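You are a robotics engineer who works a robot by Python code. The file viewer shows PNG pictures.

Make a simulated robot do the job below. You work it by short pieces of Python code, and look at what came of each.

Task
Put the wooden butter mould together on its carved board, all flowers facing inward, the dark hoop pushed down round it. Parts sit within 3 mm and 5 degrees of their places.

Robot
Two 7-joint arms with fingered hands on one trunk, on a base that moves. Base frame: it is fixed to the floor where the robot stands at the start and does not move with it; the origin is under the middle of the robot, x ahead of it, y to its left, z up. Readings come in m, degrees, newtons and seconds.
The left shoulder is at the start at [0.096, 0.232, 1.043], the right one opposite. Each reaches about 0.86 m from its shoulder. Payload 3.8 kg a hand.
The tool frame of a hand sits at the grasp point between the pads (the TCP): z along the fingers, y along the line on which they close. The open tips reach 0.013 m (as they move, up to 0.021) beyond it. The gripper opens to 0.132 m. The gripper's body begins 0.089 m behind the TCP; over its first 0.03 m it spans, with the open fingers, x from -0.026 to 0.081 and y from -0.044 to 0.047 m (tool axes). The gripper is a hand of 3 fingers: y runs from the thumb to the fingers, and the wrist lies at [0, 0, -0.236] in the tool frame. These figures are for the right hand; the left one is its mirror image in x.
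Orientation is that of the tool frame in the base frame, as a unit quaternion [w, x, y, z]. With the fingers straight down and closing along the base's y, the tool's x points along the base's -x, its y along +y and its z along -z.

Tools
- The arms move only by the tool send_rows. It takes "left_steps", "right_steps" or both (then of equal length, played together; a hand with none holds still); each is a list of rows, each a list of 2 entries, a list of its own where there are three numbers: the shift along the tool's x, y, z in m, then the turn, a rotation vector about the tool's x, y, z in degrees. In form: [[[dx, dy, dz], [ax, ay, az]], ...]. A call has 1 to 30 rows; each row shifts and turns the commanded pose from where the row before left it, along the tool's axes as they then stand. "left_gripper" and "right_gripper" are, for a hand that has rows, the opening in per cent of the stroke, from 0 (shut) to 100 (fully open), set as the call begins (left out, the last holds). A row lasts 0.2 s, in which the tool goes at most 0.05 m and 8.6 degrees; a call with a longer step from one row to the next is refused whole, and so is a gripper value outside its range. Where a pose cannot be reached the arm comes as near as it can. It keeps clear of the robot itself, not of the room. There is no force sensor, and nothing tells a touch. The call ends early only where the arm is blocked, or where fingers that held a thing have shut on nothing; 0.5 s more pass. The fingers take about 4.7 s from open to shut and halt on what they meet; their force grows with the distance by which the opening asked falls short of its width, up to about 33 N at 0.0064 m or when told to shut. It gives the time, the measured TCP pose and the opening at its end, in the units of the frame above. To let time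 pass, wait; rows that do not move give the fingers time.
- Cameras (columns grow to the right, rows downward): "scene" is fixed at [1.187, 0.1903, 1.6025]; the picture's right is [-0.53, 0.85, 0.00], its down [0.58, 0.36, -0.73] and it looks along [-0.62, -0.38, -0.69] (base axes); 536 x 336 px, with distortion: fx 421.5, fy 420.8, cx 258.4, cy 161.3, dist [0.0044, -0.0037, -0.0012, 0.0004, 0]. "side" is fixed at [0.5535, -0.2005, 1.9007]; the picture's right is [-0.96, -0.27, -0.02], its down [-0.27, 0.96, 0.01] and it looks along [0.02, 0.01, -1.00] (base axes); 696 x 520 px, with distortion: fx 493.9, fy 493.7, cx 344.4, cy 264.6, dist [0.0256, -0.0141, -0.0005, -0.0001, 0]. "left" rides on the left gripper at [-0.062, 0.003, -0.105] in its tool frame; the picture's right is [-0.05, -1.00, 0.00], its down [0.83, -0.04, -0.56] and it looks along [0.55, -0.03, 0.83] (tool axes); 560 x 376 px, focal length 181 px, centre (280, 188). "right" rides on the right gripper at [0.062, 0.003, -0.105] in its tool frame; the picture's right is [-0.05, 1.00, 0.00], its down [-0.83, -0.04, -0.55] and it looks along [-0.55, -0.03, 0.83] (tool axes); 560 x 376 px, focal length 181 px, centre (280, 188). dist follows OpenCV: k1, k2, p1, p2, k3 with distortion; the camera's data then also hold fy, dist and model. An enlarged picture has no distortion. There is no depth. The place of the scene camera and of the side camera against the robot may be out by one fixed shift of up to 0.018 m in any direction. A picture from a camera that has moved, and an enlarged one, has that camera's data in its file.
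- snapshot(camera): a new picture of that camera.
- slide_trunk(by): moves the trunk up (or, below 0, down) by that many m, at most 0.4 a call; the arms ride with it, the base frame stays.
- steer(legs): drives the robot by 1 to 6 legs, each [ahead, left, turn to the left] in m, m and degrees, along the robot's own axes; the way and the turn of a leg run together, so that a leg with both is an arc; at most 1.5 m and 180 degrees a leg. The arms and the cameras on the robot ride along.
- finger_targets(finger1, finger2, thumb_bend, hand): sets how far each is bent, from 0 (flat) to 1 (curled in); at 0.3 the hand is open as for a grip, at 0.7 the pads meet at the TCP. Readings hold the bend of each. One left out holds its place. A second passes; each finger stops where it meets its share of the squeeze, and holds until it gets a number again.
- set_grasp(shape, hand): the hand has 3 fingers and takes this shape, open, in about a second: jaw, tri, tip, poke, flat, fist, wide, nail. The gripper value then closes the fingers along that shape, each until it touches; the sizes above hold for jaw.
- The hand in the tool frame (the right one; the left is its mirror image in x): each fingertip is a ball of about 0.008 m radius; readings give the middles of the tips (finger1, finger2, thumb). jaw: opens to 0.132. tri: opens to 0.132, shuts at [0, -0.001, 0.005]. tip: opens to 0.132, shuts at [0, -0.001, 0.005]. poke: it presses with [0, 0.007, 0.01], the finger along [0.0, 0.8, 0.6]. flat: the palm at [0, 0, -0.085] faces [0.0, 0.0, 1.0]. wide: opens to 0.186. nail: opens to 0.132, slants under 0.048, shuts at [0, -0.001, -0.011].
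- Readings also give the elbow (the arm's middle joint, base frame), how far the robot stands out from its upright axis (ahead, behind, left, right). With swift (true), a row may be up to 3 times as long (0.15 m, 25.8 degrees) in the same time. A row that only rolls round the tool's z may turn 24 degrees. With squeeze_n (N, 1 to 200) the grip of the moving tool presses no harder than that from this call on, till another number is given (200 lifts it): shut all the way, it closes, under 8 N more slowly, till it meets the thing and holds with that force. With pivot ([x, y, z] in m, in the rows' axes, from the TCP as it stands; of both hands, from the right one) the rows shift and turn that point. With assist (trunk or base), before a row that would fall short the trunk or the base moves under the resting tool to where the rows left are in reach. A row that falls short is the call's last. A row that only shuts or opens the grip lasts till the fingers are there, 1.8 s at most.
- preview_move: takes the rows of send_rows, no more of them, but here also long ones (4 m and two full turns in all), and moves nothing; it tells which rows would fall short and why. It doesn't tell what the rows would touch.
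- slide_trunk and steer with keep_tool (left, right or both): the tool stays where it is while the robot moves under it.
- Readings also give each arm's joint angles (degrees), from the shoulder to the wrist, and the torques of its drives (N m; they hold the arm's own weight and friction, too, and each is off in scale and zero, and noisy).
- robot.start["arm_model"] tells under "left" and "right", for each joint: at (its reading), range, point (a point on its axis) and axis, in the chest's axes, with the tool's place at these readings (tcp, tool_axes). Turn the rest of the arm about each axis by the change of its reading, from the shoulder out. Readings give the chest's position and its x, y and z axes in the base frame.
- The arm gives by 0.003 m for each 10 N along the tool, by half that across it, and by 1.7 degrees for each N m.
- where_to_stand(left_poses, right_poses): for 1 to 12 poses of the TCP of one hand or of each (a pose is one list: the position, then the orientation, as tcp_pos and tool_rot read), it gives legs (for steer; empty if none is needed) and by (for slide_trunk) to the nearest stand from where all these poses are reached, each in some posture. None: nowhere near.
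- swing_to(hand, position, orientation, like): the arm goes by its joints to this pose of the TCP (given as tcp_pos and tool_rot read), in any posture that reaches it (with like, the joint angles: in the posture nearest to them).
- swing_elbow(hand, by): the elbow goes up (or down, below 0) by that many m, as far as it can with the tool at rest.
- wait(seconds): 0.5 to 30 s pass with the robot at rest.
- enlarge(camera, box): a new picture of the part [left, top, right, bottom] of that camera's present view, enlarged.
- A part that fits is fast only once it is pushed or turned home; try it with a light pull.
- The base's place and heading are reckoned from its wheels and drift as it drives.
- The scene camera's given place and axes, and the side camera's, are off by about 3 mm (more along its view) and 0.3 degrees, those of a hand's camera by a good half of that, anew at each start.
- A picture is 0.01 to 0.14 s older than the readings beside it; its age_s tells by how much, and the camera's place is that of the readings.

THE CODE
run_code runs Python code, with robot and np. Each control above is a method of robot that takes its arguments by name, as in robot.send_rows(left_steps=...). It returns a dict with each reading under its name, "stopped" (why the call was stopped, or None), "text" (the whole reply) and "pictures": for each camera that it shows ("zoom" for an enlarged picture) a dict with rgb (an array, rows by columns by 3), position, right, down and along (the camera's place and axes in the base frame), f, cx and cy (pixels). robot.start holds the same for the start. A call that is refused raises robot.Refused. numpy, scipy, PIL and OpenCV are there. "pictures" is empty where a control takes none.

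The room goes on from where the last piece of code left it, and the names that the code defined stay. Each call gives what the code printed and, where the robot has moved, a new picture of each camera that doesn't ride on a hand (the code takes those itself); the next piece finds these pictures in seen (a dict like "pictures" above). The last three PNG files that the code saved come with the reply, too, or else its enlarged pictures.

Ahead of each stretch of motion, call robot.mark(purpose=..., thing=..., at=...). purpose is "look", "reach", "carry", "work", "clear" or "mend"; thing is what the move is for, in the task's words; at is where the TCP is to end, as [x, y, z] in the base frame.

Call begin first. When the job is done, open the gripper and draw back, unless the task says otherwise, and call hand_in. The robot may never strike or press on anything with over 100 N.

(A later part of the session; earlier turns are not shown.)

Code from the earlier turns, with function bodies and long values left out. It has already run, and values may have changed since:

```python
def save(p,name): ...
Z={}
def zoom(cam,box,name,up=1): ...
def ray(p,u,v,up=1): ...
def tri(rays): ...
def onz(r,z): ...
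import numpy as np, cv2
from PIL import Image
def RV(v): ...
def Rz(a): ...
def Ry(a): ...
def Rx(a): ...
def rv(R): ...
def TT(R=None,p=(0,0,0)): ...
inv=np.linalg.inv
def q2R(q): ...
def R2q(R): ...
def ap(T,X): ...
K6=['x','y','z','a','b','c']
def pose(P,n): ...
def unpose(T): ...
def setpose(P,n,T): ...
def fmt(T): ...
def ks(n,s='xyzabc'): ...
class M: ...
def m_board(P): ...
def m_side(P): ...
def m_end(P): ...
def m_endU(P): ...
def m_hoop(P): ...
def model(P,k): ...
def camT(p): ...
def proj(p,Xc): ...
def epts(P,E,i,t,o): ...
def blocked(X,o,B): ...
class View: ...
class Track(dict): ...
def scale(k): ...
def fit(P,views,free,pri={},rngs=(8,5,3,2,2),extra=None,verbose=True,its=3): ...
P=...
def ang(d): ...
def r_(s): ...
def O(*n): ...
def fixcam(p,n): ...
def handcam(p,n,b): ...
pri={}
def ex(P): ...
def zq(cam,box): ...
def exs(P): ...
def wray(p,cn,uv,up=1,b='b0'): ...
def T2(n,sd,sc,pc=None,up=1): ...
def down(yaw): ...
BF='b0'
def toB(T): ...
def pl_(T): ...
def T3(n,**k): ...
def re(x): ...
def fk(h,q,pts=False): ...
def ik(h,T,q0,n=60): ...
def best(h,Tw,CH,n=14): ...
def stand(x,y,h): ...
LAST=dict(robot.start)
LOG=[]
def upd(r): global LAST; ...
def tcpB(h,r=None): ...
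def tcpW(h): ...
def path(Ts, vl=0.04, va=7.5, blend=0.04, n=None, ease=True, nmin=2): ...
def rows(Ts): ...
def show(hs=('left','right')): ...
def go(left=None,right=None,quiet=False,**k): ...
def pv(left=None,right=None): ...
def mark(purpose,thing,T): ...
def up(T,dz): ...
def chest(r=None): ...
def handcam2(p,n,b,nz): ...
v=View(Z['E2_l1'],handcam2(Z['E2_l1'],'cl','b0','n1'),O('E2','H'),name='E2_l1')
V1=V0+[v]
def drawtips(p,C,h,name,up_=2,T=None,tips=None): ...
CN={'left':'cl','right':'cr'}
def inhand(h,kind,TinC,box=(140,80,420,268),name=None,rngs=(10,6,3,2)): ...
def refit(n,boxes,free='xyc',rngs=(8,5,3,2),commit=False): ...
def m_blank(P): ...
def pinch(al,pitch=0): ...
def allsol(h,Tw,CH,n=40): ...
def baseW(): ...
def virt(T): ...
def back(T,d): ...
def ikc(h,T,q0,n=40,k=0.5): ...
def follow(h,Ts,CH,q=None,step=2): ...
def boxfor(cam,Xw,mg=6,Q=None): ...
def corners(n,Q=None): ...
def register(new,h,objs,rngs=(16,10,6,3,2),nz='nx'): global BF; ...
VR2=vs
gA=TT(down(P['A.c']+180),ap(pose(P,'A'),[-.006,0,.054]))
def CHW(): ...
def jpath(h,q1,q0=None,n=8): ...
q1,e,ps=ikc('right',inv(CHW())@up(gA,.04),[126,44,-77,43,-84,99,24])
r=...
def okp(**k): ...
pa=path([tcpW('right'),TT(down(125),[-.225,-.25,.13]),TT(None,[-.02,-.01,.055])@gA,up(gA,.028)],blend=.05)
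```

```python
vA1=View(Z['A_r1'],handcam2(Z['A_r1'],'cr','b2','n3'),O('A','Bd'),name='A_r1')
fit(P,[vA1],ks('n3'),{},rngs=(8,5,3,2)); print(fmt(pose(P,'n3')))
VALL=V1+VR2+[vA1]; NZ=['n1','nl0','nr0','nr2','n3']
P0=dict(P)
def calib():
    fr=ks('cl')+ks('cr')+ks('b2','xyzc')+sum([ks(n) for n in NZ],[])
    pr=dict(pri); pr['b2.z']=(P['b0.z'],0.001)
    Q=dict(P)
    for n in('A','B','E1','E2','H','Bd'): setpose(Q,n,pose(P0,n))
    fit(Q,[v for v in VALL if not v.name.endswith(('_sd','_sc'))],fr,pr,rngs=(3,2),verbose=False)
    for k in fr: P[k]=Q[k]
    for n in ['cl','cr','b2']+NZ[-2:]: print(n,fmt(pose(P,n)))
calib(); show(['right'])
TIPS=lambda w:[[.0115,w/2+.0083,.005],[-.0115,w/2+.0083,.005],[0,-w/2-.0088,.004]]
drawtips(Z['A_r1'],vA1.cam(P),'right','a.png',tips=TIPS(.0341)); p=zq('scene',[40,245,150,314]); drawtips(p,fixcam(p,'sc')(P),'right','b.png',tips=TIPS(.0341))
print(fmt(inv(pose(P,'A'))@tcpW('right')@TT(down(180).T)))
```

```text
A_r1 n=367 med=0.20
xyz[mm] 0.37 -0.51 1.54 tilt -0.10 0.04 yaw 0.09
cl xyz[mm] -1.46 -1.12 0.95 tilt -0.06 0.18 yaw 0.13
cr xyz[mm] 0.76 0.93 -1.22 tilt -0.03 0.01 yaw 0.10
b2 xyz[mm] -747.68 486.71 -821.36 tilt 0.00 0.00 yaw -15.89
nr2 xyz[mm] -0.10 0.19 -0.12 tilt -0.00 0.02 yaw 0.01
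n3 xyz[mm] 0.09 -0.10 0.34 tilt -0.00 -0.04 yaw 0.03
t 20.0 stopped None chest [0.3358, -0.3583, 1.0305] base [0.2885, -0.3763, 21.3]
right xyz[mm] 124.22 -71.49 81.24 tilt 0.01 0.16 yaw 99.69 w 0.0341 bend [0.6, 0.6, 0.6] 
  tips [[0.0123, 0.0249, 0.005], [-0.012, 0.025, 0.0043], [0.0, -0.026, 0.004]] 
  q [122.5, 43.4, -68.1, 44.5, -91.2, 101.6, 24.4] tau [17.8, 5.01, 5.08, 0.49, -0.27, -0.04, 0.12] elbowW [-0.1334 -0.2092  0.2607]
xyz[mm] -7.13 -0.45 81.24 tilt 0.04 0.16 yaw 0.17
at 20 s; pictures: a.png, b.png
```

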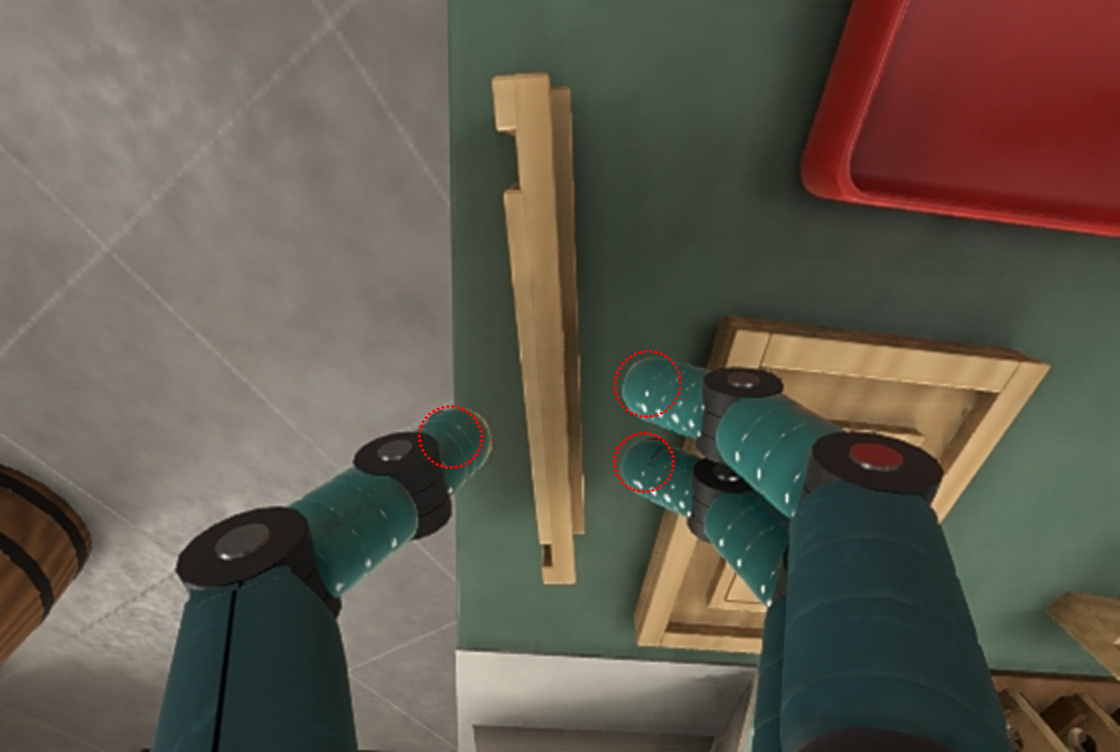

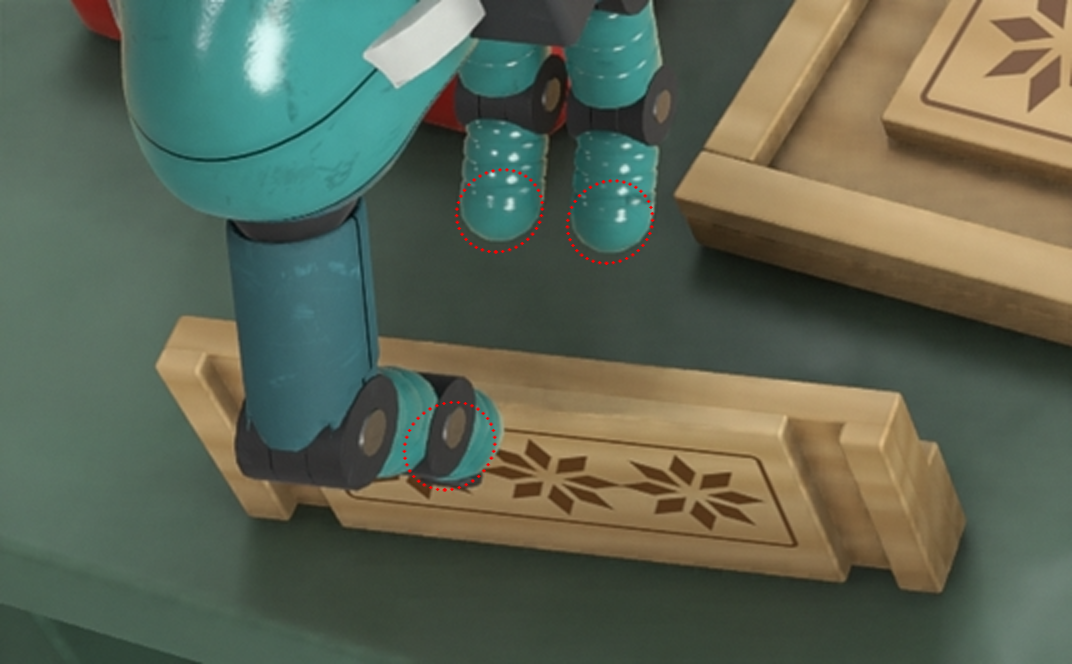

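```python
Ttrue=tcpW('right')@TT(None,[-.0006,.0017,-.0005]); MT={'right':inv(Ttrue)@vA1.cam(P)}
MT['left']=inv(pose(P,'b0')@tcpB('left',LOG[0])@TT(None,[.0015,-.0003,-.0005]))@v.cam(P); print(MT['right'][:3,3],MT['left'][:3,3])
pa=path([Ttrue,up(gA,.012),gA],n=4,blend=.01)
go(right=pa,quiet=True)
go(right=[gA]*4,right_gripper=0,squeeze_n=14)
zoom('right',[70,0,490,282],'A_r2',2); zoom('scene',[45,255,150,320],'A_sc2',2); zoom('side',[110,115,226,202],'A_sd2',1.5)
```

```text
[ 0.0611  0.0044 -0.1069] [-0.0614  0.0045 -0.103 ]
t 23.1 stopped None chest [0.3358, -0.3583, 1.0305] base [0.2885, -0.3763, 21.3]
right xyz[mm] 126.96 -70.61 52.84 tilt 0.09 0.08 yaw 99.53 w 0.0092 bend [0.68, 0.68, 0.67] 
  tips [[0.012, 0.012, 0.0056], [-0.012, 0.0123, 0.0058], [-0.0002, -0.0116, 0.0036]] 
  q [120.0, 43.0, -68.4, 44.9, -91.8, 98.8, 24.6] tau [18.66, 4.91, 5.07, 0.43, -0.18, 0.05, 0.08] elbowW [-0.135  -0.2124  0.2441]
A_r2 (376, 560, 3) 241.3 280.0 250.7
A_sc2 (332, 536, 3) 2144.3 1086.8 -478.2
A_sd2 (517, 696, 3) 2941.7 1393.3 887.6
at 23 s; pictures: scene, side, A_r2.png, A_sc2.png, A_sd2.png
```

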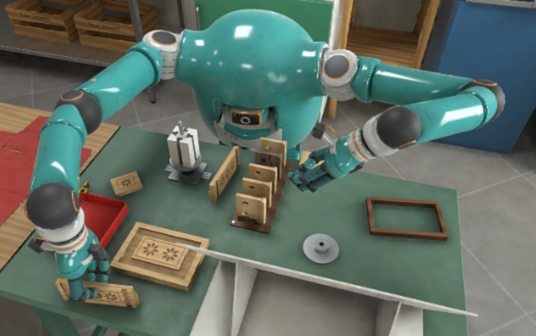

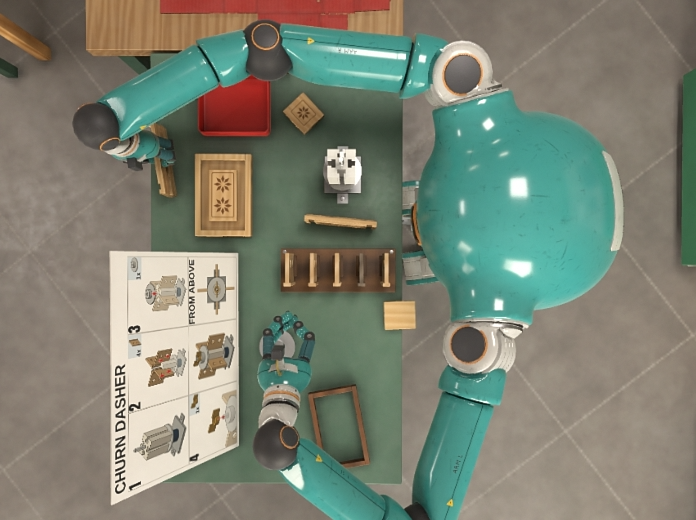

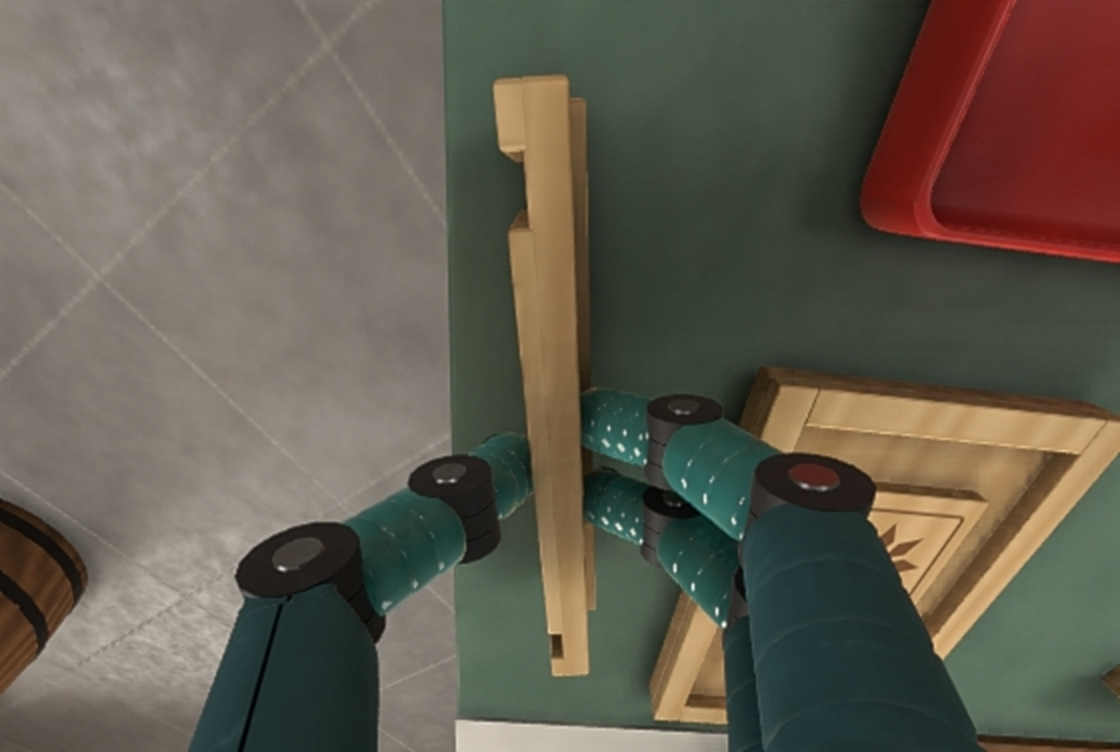

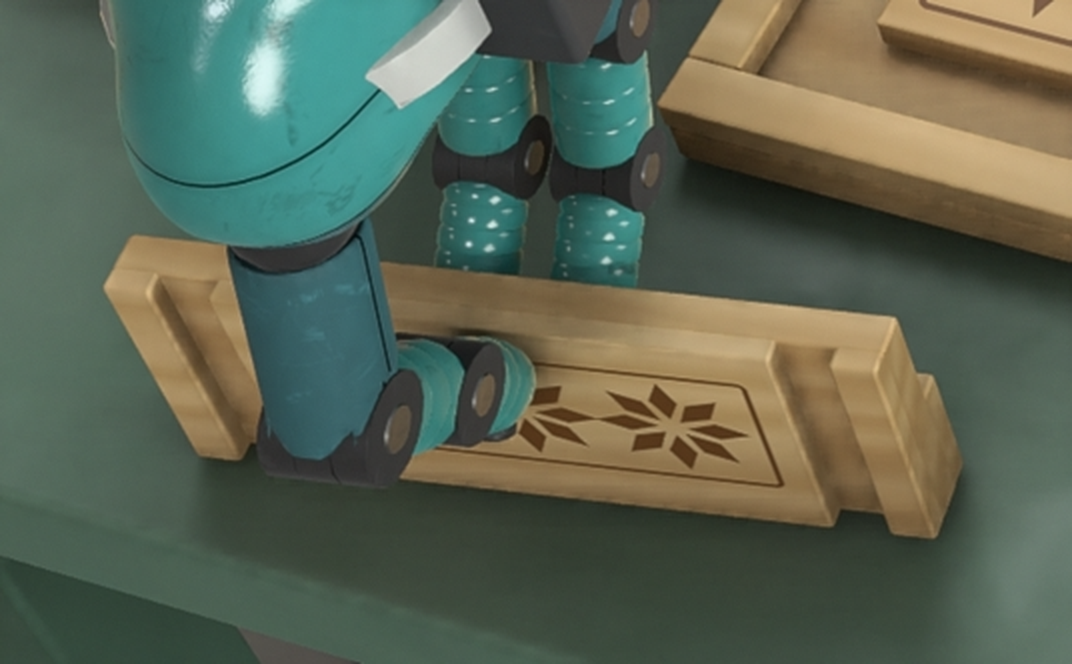

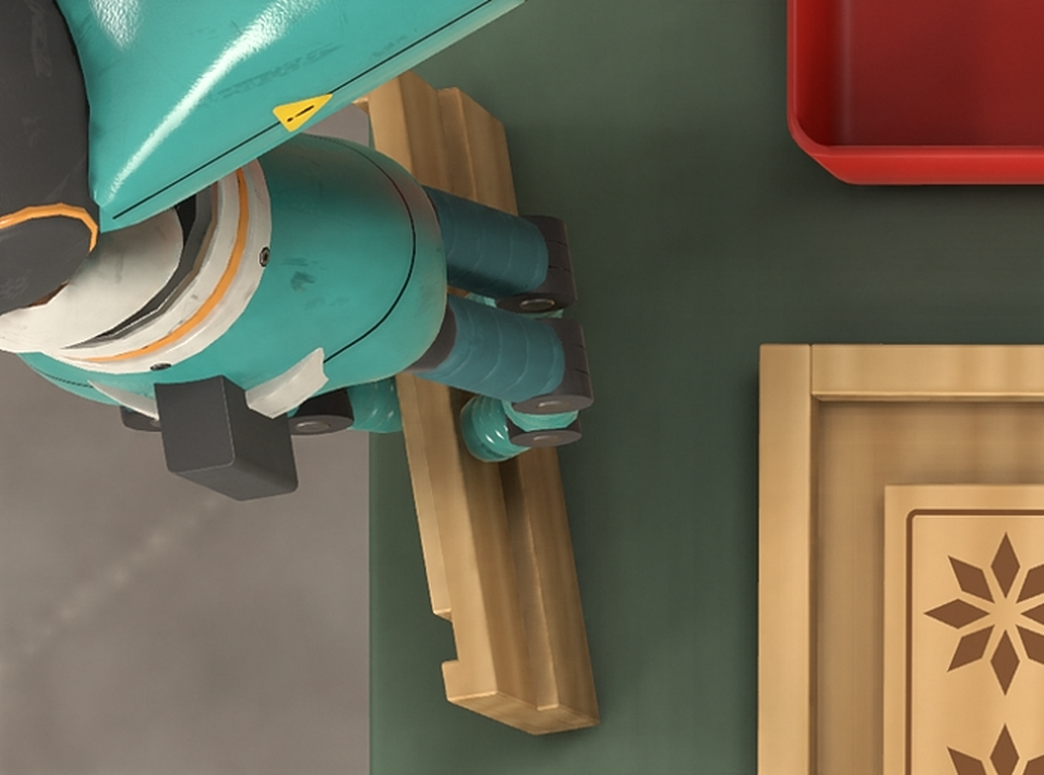

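```python
def camW(h): return pose(P,'C'+h)@CAM0[h]
CAM0={}
def measure(h,held,static=('Bd',),hb=((70,0,490,282),),rngs=(8,5,3,2,2),movable=(),draw=True,prior=None,heldfree='xyzabc',fixed=('side','scene')):
    vs=[]; names=([held] if held else [])+list(static)
    for cam in fixed:
        cn={'side':'sd','scene':'sc'}[cam]
        bl=[boxfor(cam,corners(held),4)] if held else []
        if static: bl.append(boxfor(cam,np.vstack([corners(n) for n in static]),4))
        for b in bl:
            p=zq(cam,b); vs.append(View(p,fixcam(p,cn),O(*names),name=cn,w=1/len(bl)**.5))
    fr=(ks(held,heldfree) if held else [])+sum([ks(n,s_) for n,s_ in movable],[]); pr={}
    for n,s_ in movable:
        for k in s_: pr[n+'.'+k]=(P.get(n+'.'+k,0),.002 if k in 'xyz' else 2)
    if held:
        for k in heldfree: pr[held+'.'+k]=(P.get(held+'.'+k,0),.004 if k in 'xyz' else 4)
    if h:
        for k in K6: P['nz.'+k]=0.; pr['nz.'+k]=(0,.001 if k in 'xyz' else .15)
        for b in hb:
            p=zq(h,b); vs.append(View(p,handcam2(p,CN[h],BF,'nz'),O(*names),name=h))
        fr+=ks('nz')
    if prior: pr.update(prior)
    sd=fit(P,vs,fr,pr,rngs=rngs,its=2)
    for n in ([held] if held else [])+[m for m,_ in movable]: print(n,fmt(pose(P,n)),' sd',[round(float(sd[n+'.'+k]*(1000 if k in 'xyz' else 1)),2) for k in K6 if n+'.'+k in sd])
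    if h:
        TRUE[h]=vs[-1].cam(P)@inv(MT[h]); OFF[h]=inv(tcpW(h))@TRUE[h]; print('tool true-read',fmt(OFF[h]),'| nz',fmt(pose(P,'nz')))
        if held: INH[h]=inv(TRUE[h])@pose(P,held); print('in hand',INH[h][:3,3]*1000,rv(INH[h]))
    if draw:
        done=set()
        for v_ in vs:
            if v_.name not in done: v_.draw(P,'m_'+v_.name+'.png',1.5 if v_.name=='sd' else 2); done.add(v_.name)
    return vs
TRUE={};OFF={'left':np.eye(4),'right':np.eye(4)};INH={}
vs=measure('right','A',draw=False)
```

```text
sd n=481 med=0.20 | sd n=1151 med=0.21 | sc n=456 med=0.23 | sc n=914 med=0.17 | right n=425 med=0.19
A xyz[mm] 133.78 -69.55 0.40 tilt 0.33 -1.93 yaw 9.50  sd [0.06, 0.08, 0.09, 0.11, 0.08, 0.04]
tool true-read xyz[mm] 0.07 0.46 -0.24 tilt -0.02 -0.03 yaw -0.03 | nz xyz[mm] 0.92 0.13 0.94 tilt -0.05 0.01 yaw 0.06
in hand [ 0.1359 -7.4324 52.6642] [-126.3809  126.239     2.3819]
at 23 s; pictures: 108_zoom.png, 109_zoom.png, 110_zoom.png
```

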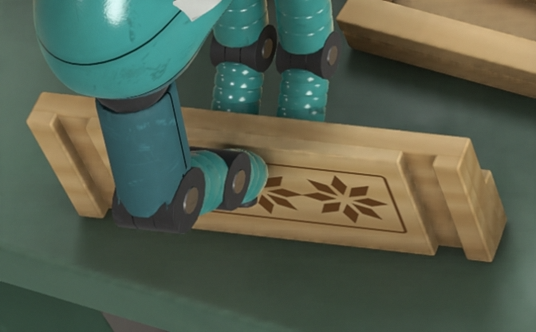

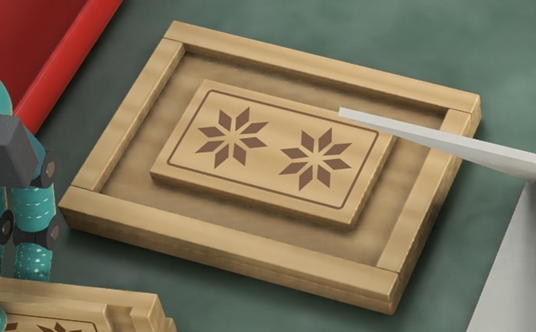

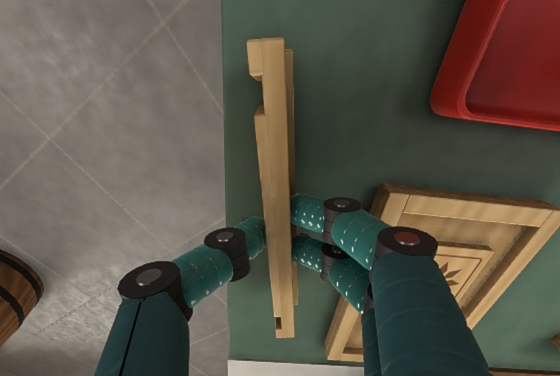

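```python
xc=(P['px']+P['ix'])/2-P['stl']/2; print(xc)
GA=TT(None,[-xc,0,.012]); GB=TT(Rz(180),[xc,0,.012])
T=TRUE['right']; tg=GA@inv(INH['right'])
pa=path([T,up(T,.038),up(tg,.032),up(tg,.0135)],vl=.03,blend=.02)
print(np.array([(t@INH['right'])[:3,3] for t in pa]).round(3).T)
if okp(right=pa):
    mark('carry','long side of the butter mould',tg)
    go(right=pa)
    setpose(P,'A',tcpW('right')@INH['right'])
    vs=measure('right','A')
```

```text
0.030229802348907278
[[ 0.134  0.134  0.129  0.106  0.08   0.055  0.03   0.005 -0.02  -0.03  -0.03 ]
 [-0.07  -0.07  -0.068 -0.058 -0.047 -0.036 -0.025 -0.015 -0.004 -0.     0.   ]
 [ 0.     0.015  0.037  0.039  0.04   0.041  0.042  0.043  0.043  0.033  0.025]]
10 every row is in reach
t 25.6 stopped None chest [0.335, -0.3582, 1.0302] base [0.2885, -0.3763, 21.3]
right xyz[mm] -33.24 -0.06 76.04 tilt -0.14 1.90 yaw 90.05 w 0.0091 bend [0.68, 0.68, 0.67] 
  tips [[0.012, 0.012, 0.0056], [-0.012, 0.0123, 0.0058], [-0.0002, -0.0116, 0.0036]] 
  q [119.9, 54.0, -67.8, 92.2, -80.3, 99.6, 71.9] tau [15.63, 3.71, 6.95, -0.79, -0.21, -0.01, 0.03] elbowW [-0.1499 -0.2686  0.2594]
sd n=572 med=0.36 | sd n=705 med=0.34 | sc n=737 med=0.25 | sc n=974 med=0.21 | right n=526 med=0.17
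A xyz[mm] -29.19 -0.59 22.87 tilt -0.07 -0.24 yaw 0.14  sd [0.06, 0.07, 0.07, 0.09, 0.08, 0.04]
tool true-read xyz[mm] 0.41 1.69 0.54 tilt 0.05 -0.14 yaw -0.15 | nz xyz[mm] 1.35 0.48 1.01 tilt -0.01 0.00 yaw -0.03
in hand [ 0.1333 -7.4647 52.4704] [-126.3211  126.1785    2.3851]
at 26 s; pictures: scene, side, m_sd.png, m_sc.png, m_right.png
```

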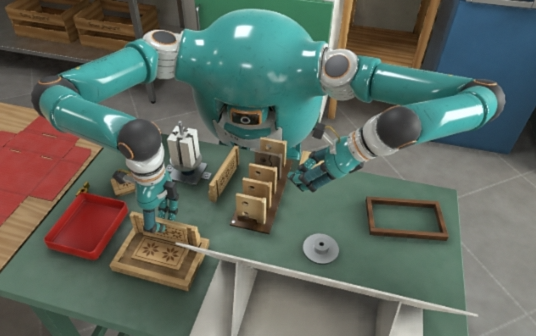

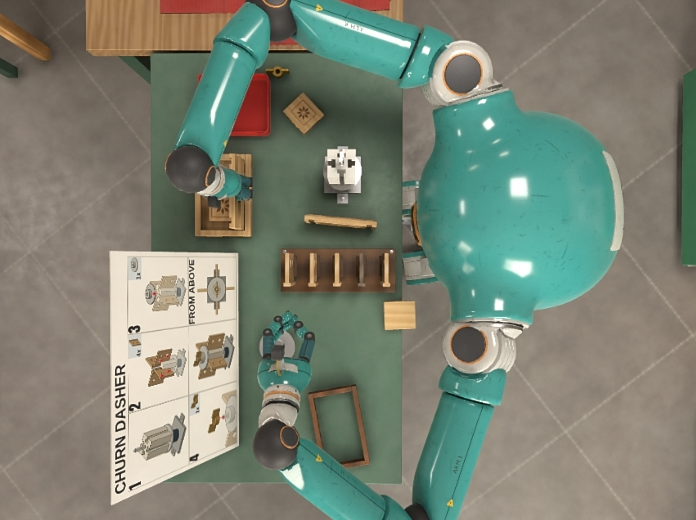

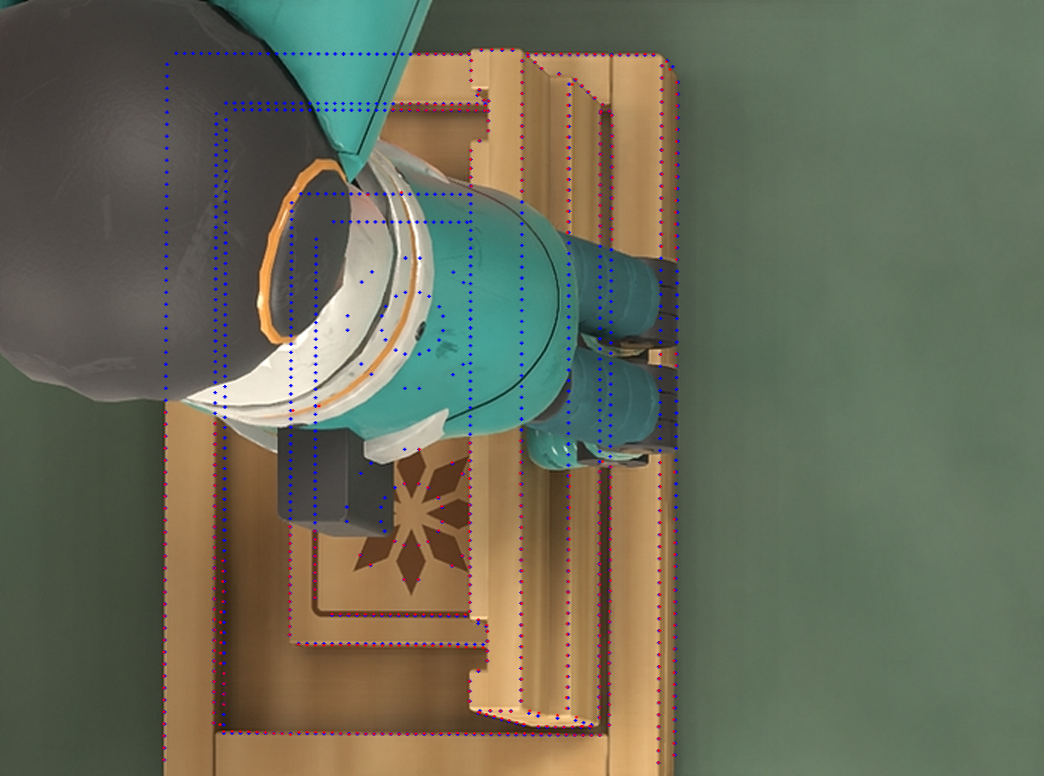

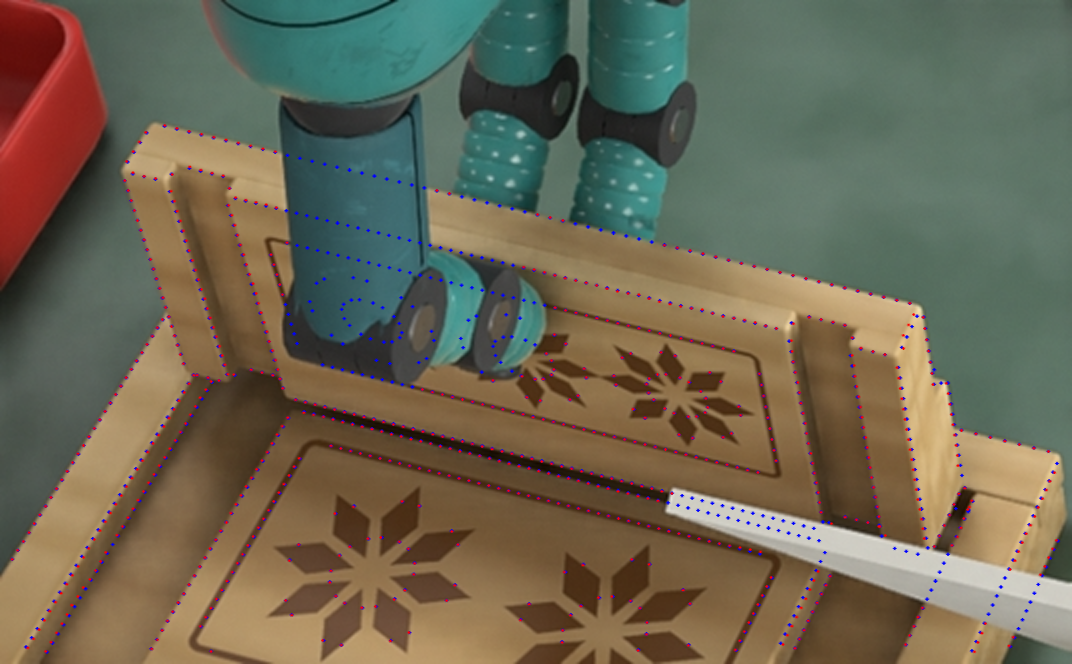

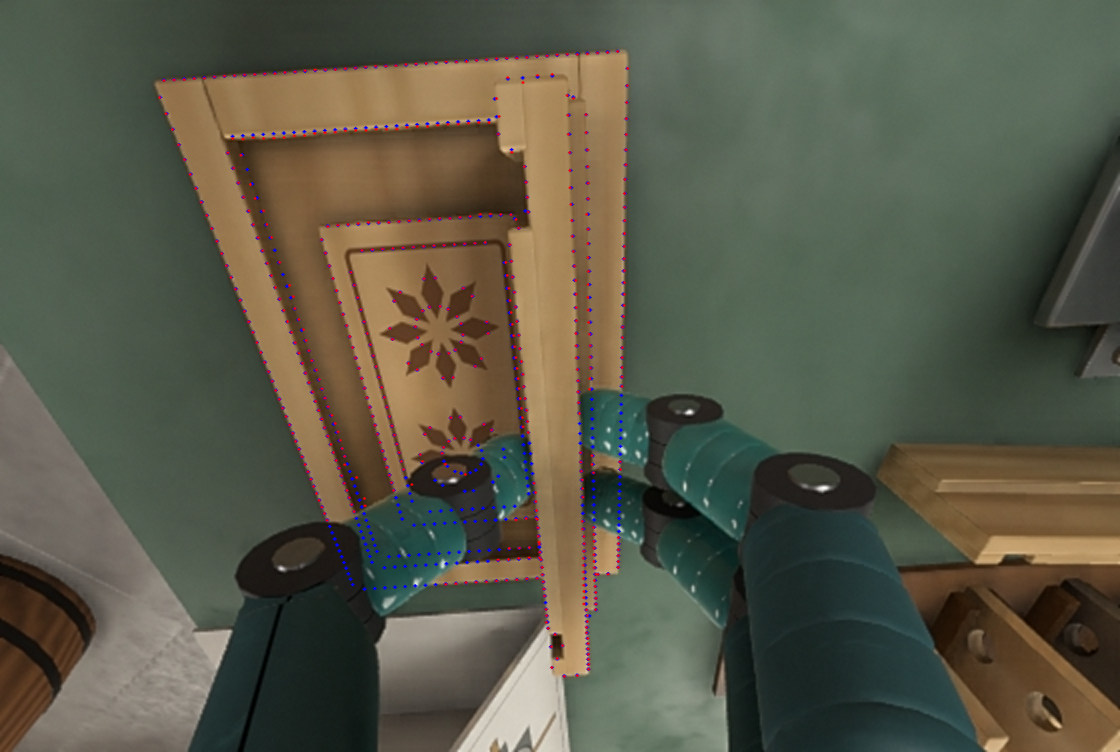

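```python
def trim(h,n,goal,nrows=1,meas=True,**k):
    T=TRUE[h]; tg=goal@inv(pose(P,n))@T
    go(**{h:path([T,tg],n=nrows,ease=nrows>2)},quiet=True); print('tau',LAST[h+'_joint torques'],'w',LAST[h+'_width'],'t',LAST['time'])
    setpose(P,n,goal); TRUE[h]=tg
    if meas: return measure(h,n,**k)
vs=trim('right','A',up(GA,.0103),draw=False)
Image.fromarray(vs[0].p['rgb']).save('a.png')
```

```text
tau [15.45, 3.76, 6.93, -0.34, -0.12, 0.01, 0.11] w 0.0091 t 26.1
sd n=583 med=0.31 | sd n=699 med=0.33 | sc n=746 med=0.26 | sc n=982 med=0.22 | right n=516 med=0.16
A xyz[mm] -30.57 -0.25 22.57 tilt -0.10 -0.22 yaw -0.33  sd [0.06, 0.07, 0.07, 0.09, 0.07, 0.04]
tool true-read xyz[mm] -0.40 0.65 -0.22 tilt 0.06 -0.08 yaw -0.18 | nz xyz[mm] 1.72 -0.00 0.83 tilt -0.03 0.04 yaw -0.03
in hand [ 0.15   -7.3968 52.4006] [-126.3119  126.1975    2.2988]
at 26 s; pictures: scene, side, a.png
```

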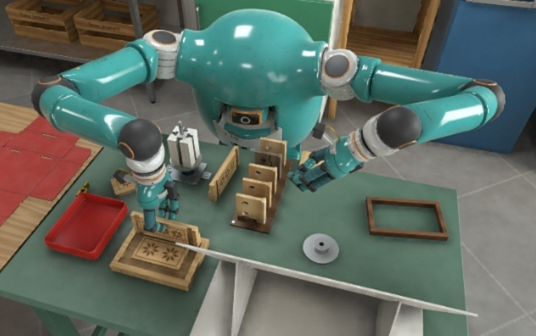

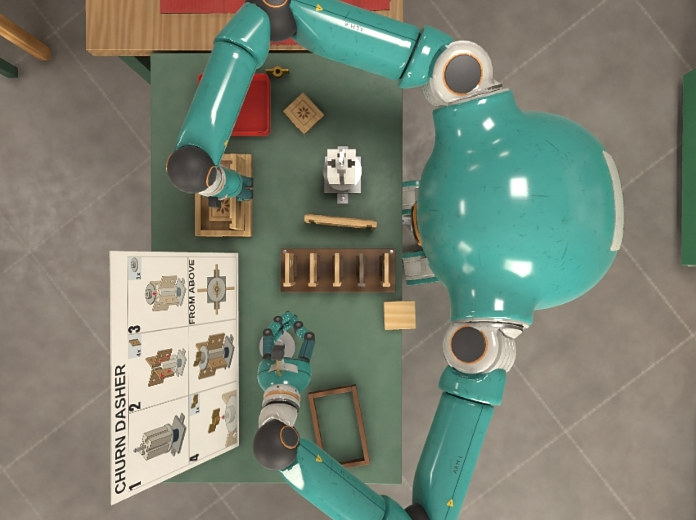

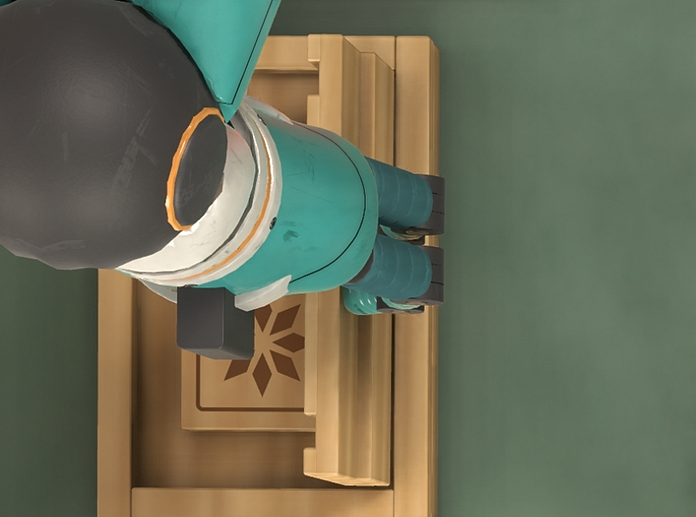

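```python
def nudge(h,n,d,rot=(0,0,0),nrows=1,meas=True,**k):
    To=pose(P,n); goal=TT(RV(rot)@To[:3,:3],To[:3,3]+np.array(d)/1000); return trim(h,n,goal,nrows,meas,**k)
vs=nudge('right','A',[.25,.2,-1.6],[0,0,.3],draw=False)
Image.fromarray(vs[0].p['rgb']).save('a.png')
```

```text
tau [15.41, 3.42, 7.25, -0.36, -0.2, 0.08, 0.04] w 0.0091 t 26.6
sd n=584 med=0.33 | sd n=698 med=0.29 | sc n=764 med=0.25 | sc n=980 med=0.21 | right n=524 med=0.18
A xyz[mm] -30.52 -0.27 22.20 tilt -0.07 -0.21 yaw 0.09  sd [0.06, 0.07, 0.07, 0.09, 0.07, 0.04]
tool true-read xyz[mm] -0.38 0.69 -0.20 tilt 0.02 -0.13 yaw -0.20 | nz xyz[mm] 0.15 0.22 0.65 tilt 0.02 -0.09 yaw 0.07
in hand [ 0.1073 -7.4573 52.4443] [-126.3289  126.1705    2.3609]
at 27 s; pictures: scene, side, a.png
```

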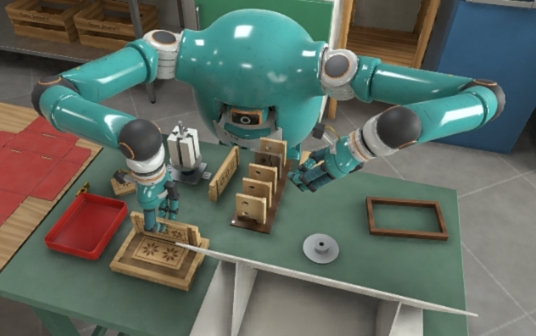

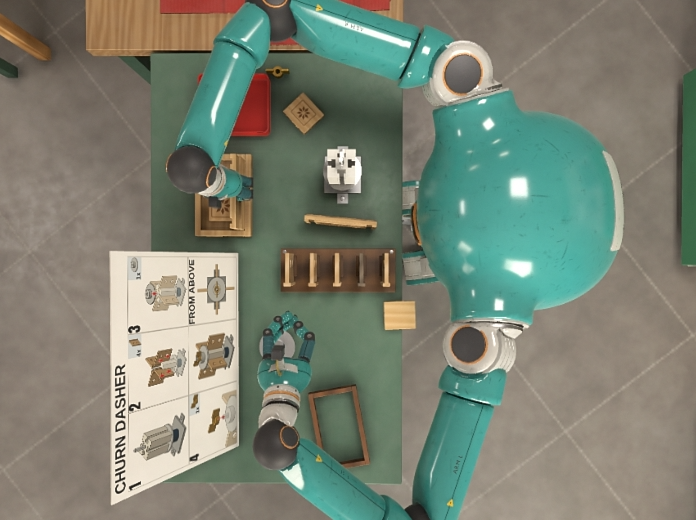

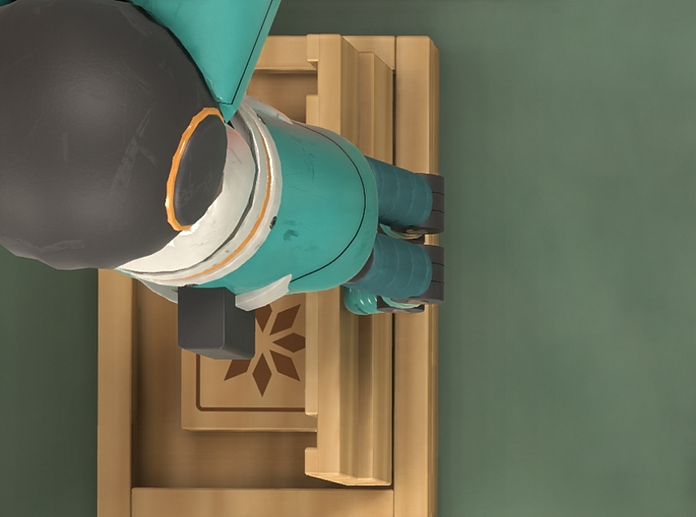

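```python
vs=nudge('right','A',[.1,.1,-5],nrows=3,draw=False)
Image.fromarray(vs[2].p['rgb']).save('a.png')
```

```text
tau [15.24, 3.24, 6.86, -0.14, -0.06, -0.1, 0.11] w 0.0092 t 27.5
sd n=480 med=0.41 | sd n=615 med=0.59 | sc n=581 med=0.37 | sc n=867 med=0.59 | right n=540 med=0.27
A xyz[mm] -30.62 2.66 18.20 tilt 0.94 -0.43 yaw -0.03  sd [0.07, 0.07, 0.08, 0.09, 0.09, 0.04]
tool true-read xyz[mm] 0.63 0.67 1.13 tilt 0.22 -0.06 yaw -0.32 | nz xyz[mm] 1.47 -0.86 0.78 tilt 0.04 -0.01 yaw -0.16
in hand [-2.0405 -7.4089 52.2358] [-126.135   125.2829    1.1905]
at 28 s; pictures: scene, side, a.png
```

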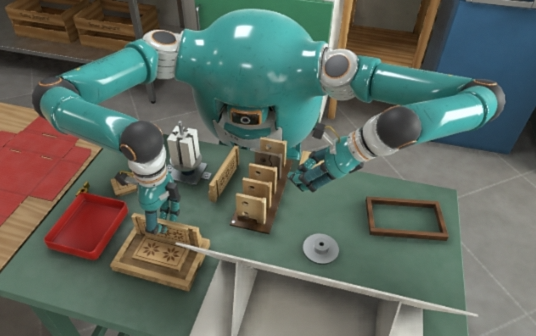

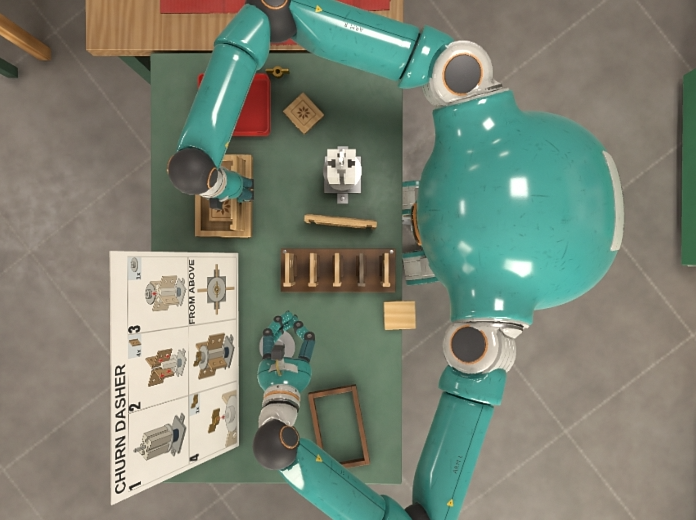

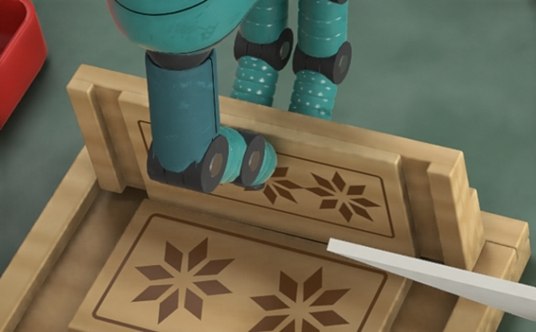

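```python
vs=measure('right','A',movable=[('Bd','xyc')],rngs=(10,8,5,3,2,2))
print('rel',fmt(inv(pose(P,'Bd'))@pose(P,'A'))); print(fmt(TRUE['right']@TT(down(180).T))); show(['right'])
```

```text
sd n=582 med=0.33 | sd n=706 med=0.36 | sc n=702 med=0.20 | sc n=934 med=0.19 | right n=544 med=0.19
A xyz[mm] -30.66 2.65 18.16 tilt 0.97 -0.42 yaw -0.07  sd [0.07, 0.07, 0.08, 0.09, 0.08, 0.04]
Bd xyz[mm] -0.33 1.15 0.00 tilt 0.00 0.00 yaw -0.30  sd [0.03, 0.03, 0.03]
tool true-read xyz[mm] -0.54 0.78 1.11 tilt 0.07 -0.14 yaw -0.16 | nz xyz[mm] 1.51 -0.04 1.40 tilt -0.03 0.03 yaw 0.06
in hand [-0.8045 -7.6099 52.2825] [-125.9467  125.3694    1.4114]
rel xyz[mm] -30.34 1.34 18.16 tilt 0.97 -0.42 yaw 0.23
xyz[mm] -36.59 1.82 70.66 tilt -0.01 1.84 yaw 0.21
t 27.5 stopped None chest [0.335, -0.3583, 1.0302] base [0.2885, -0.3763, 21.3]
right xyz[mm] -35.77 1.29 71.74 tilt -0.14 1.90 yaw 90.05 w 0.0092 bend [0.68, 0.68, 0.67] 
  tips [[0.012, 0.012, 0.0056], [-0.012, 0.0123, 0.0058], [-0.0002, -0.0116, 0.0036]] 
  q [119.5, 53.7, -67.9, 92.7, -80.7, 99.1, 72.4] tau [15.24, 3.24, 6.86, -0.14, -0.06, -0.1, 0.11] elbowW [-0.1474 -0.2713  0.2599]
at 28 s; pictures: m_sd.png, m_sc.png, m_right.png
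```

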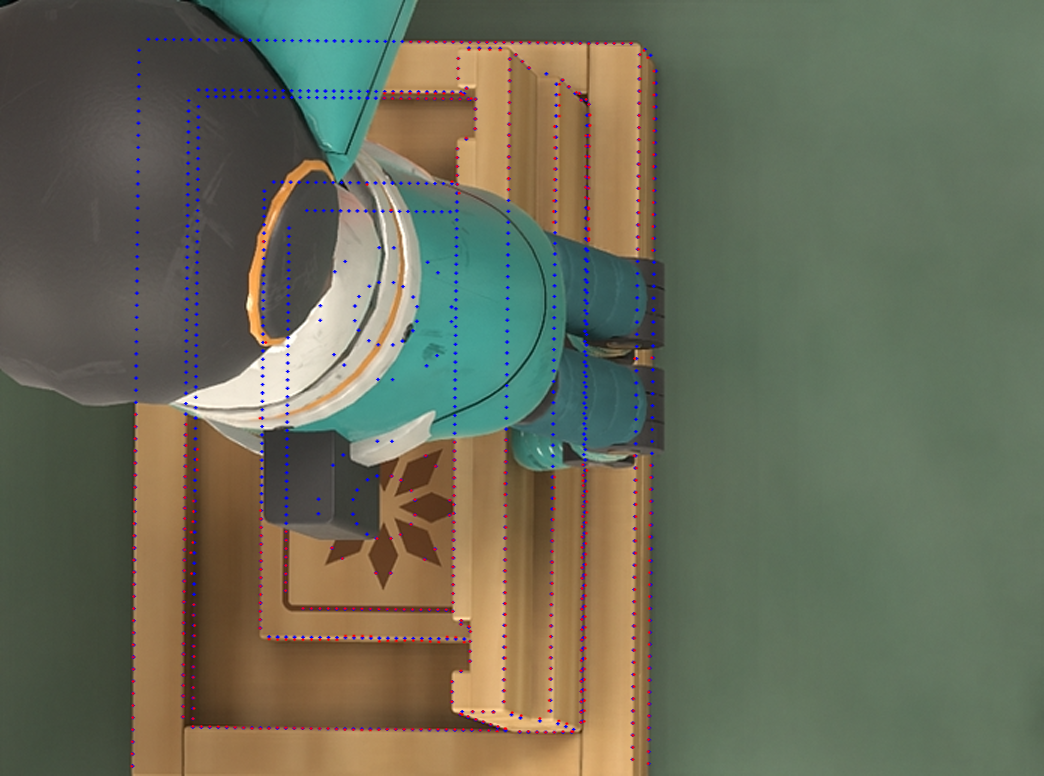

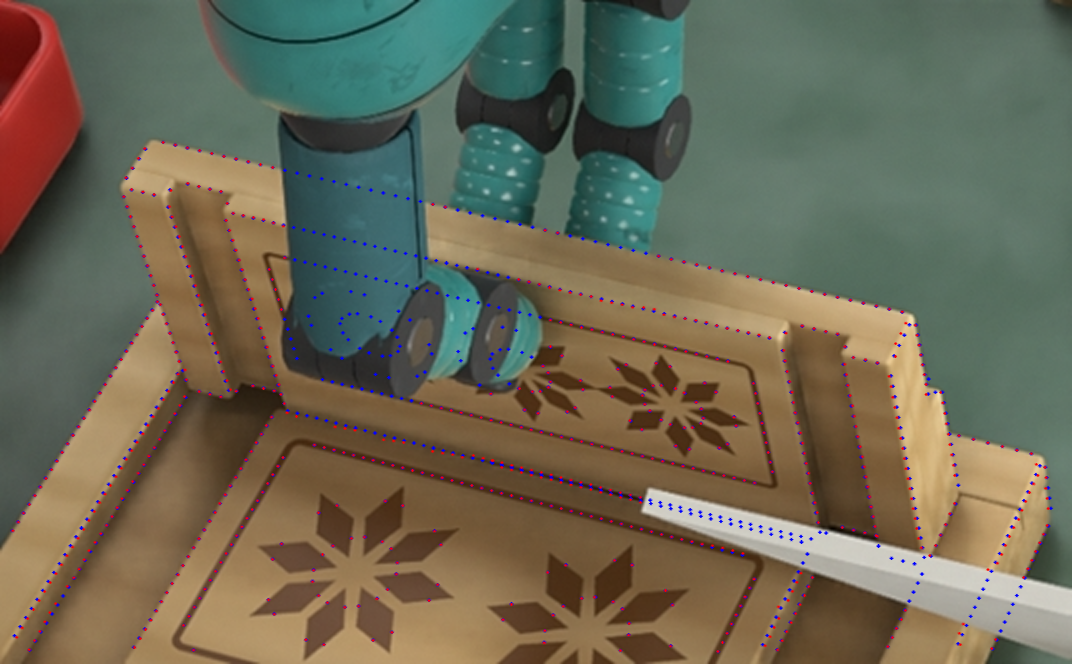

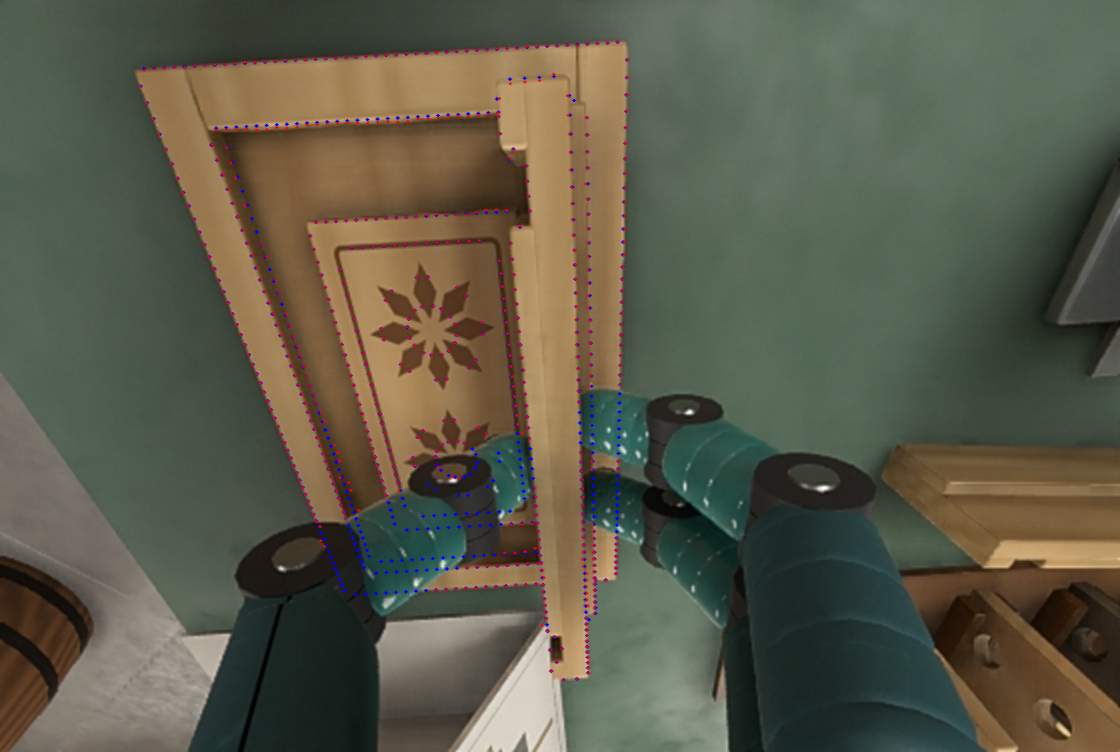

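```python
MV=[('Bd','xyc')]
def rel(n): print('rel',n,fmt(inv(pose(P,'Bd'))@pose(P,n)))
vs=nudge('right','A',[0,-2.5,0],nrows=2,draw=False,movable=MV); rel('A'); print(fmt(TRUE['right']@TT(down(180).T)))
Image.fromarray(vs[2].p['rgb']).save('a.png')
```

```text
tau [15.16, 4.68, 7.0, -0.36, -0.14, 0.22, 0.04] w 0.0092 t 28.2
sd n=584 med=0.46 | sd n=704 med=0.33 | sc n=746 med=0.20 | sc n=971 med=0.21 | right n=528 med=0.17
A xyz[mm] -30.99 0.22 18.61 tilt 1.04 -0.25 yaw -0.10  sd [0.06, 0.07, 0.08, 0.09, 0.08, 0.04]
Bd xyz[mm] -0.45 0.52 0.00 tilt 0.00 0.00 yaw -0.10  sd [0.03, 0.03, 0.03]
tool true-read xyz[mm] 1.53 1.10 1.17 tilt 0.04 -0.18 yaw -0.16 | nz xyz[mm] 1.41 -0.33 0.23 tilt 0.05 0.07 yaw 0.05
in hand [-0.9622 -7.4732 52.2926] [-126.0403  125.3994    1.2171]
rel A xyz[mm] -30.54 -0.35 18.61 tilt 1.04 -0.25 yaw -0.00
xyz[mm] -36.76 -0.81 71.11 tilt 0.04 1.86 yaw 0.21
at 28 s; pictures: scene, side, a.png
```

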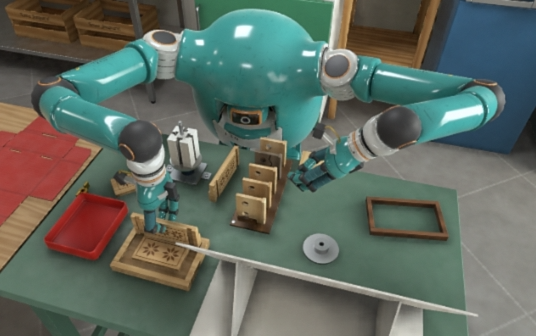

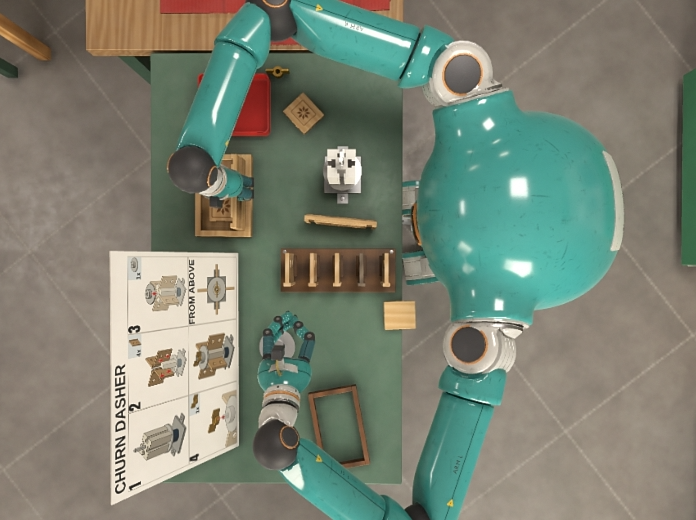

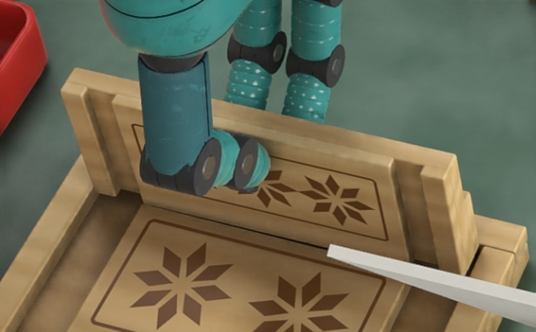

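```python
def seq(h,n,steps,**k):
    T=TRUE[h]; To=pose(P,n); I=inv(To)@T; Ts=[T]
    for d,rot in steps:
        To=TT(RV(rot)@To[:3,:3],To[:3,3]+np.array(d)/1000); Ts.append(To@I)
    go(**{h:Ts},quiet=True); print('tau',LAST[h+'_joint torques'],'w',LAST[h+'_width'],'t',LAST['time'])
    setpose(P,n,To); TRUE[h]=Ts[-1]; vs=measure(h,n,**k); rel(n); print('tool err',fmt(TT(TRUE[h][:3,:3]@Ts[-1][:3,:3].T,TRUE[h][:3,3]-Ts[-1][:3,3]))); return vs
Z3=(0,0,0)
vs=seq('right','A',[((.1,-1.0,-1.8),(-.6,0,0)),((0,-.4,-2.5),(-.4,0,0)),((0,0,-2.6),Z3)],draw=False,movable=MV)
Image.fromarray(vs[2].p['rgb']).save('a.png')
```

```text
tau [14.25, 4.6, 6.28, -0.23, -0.39, 0.16, 0.05] w 0.0093 t 29.2
sd n=559 med=0.40 | sd n=673 med=0.36 | sc n=705 med=0.20 | sc n=914 med=0.19 | right n=552 med=0.18
A xyz[mm] -30.36 -2.74 12.06 tilt -0.04 -0.08 yaw 0.19  sd [0.11, 0.08, 0.1, 0.1, 0.13, 0.04]
Bd xyz[mm] -0.54 -2.08 0.00 tilt 0.00 0.00 yaw 0.40  sd [0.03, 0.03, 0.03]
tool true-read xyz[mm] -0.79 0.99 1.78 tilt 0.19 -0.12 yaw -0.15 | nz xyz[mm] 0.83 0.72 0.66 tilt -0.08 0.14 yaw -0.02
in hand [-0.7932 -7.3126 52.2061] [-125.9644  125.9206    1.4037]
rel A xyz[mm] -29.82 -0.44 12.06 tilt -0.04 -0.08 yaw -0.22
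tool err xyz[mm] 0.72 -1.59 0.26 tilt 0.23 0.03 yaw 0.01
at 29 s; pictures: scene, side, a.png
```

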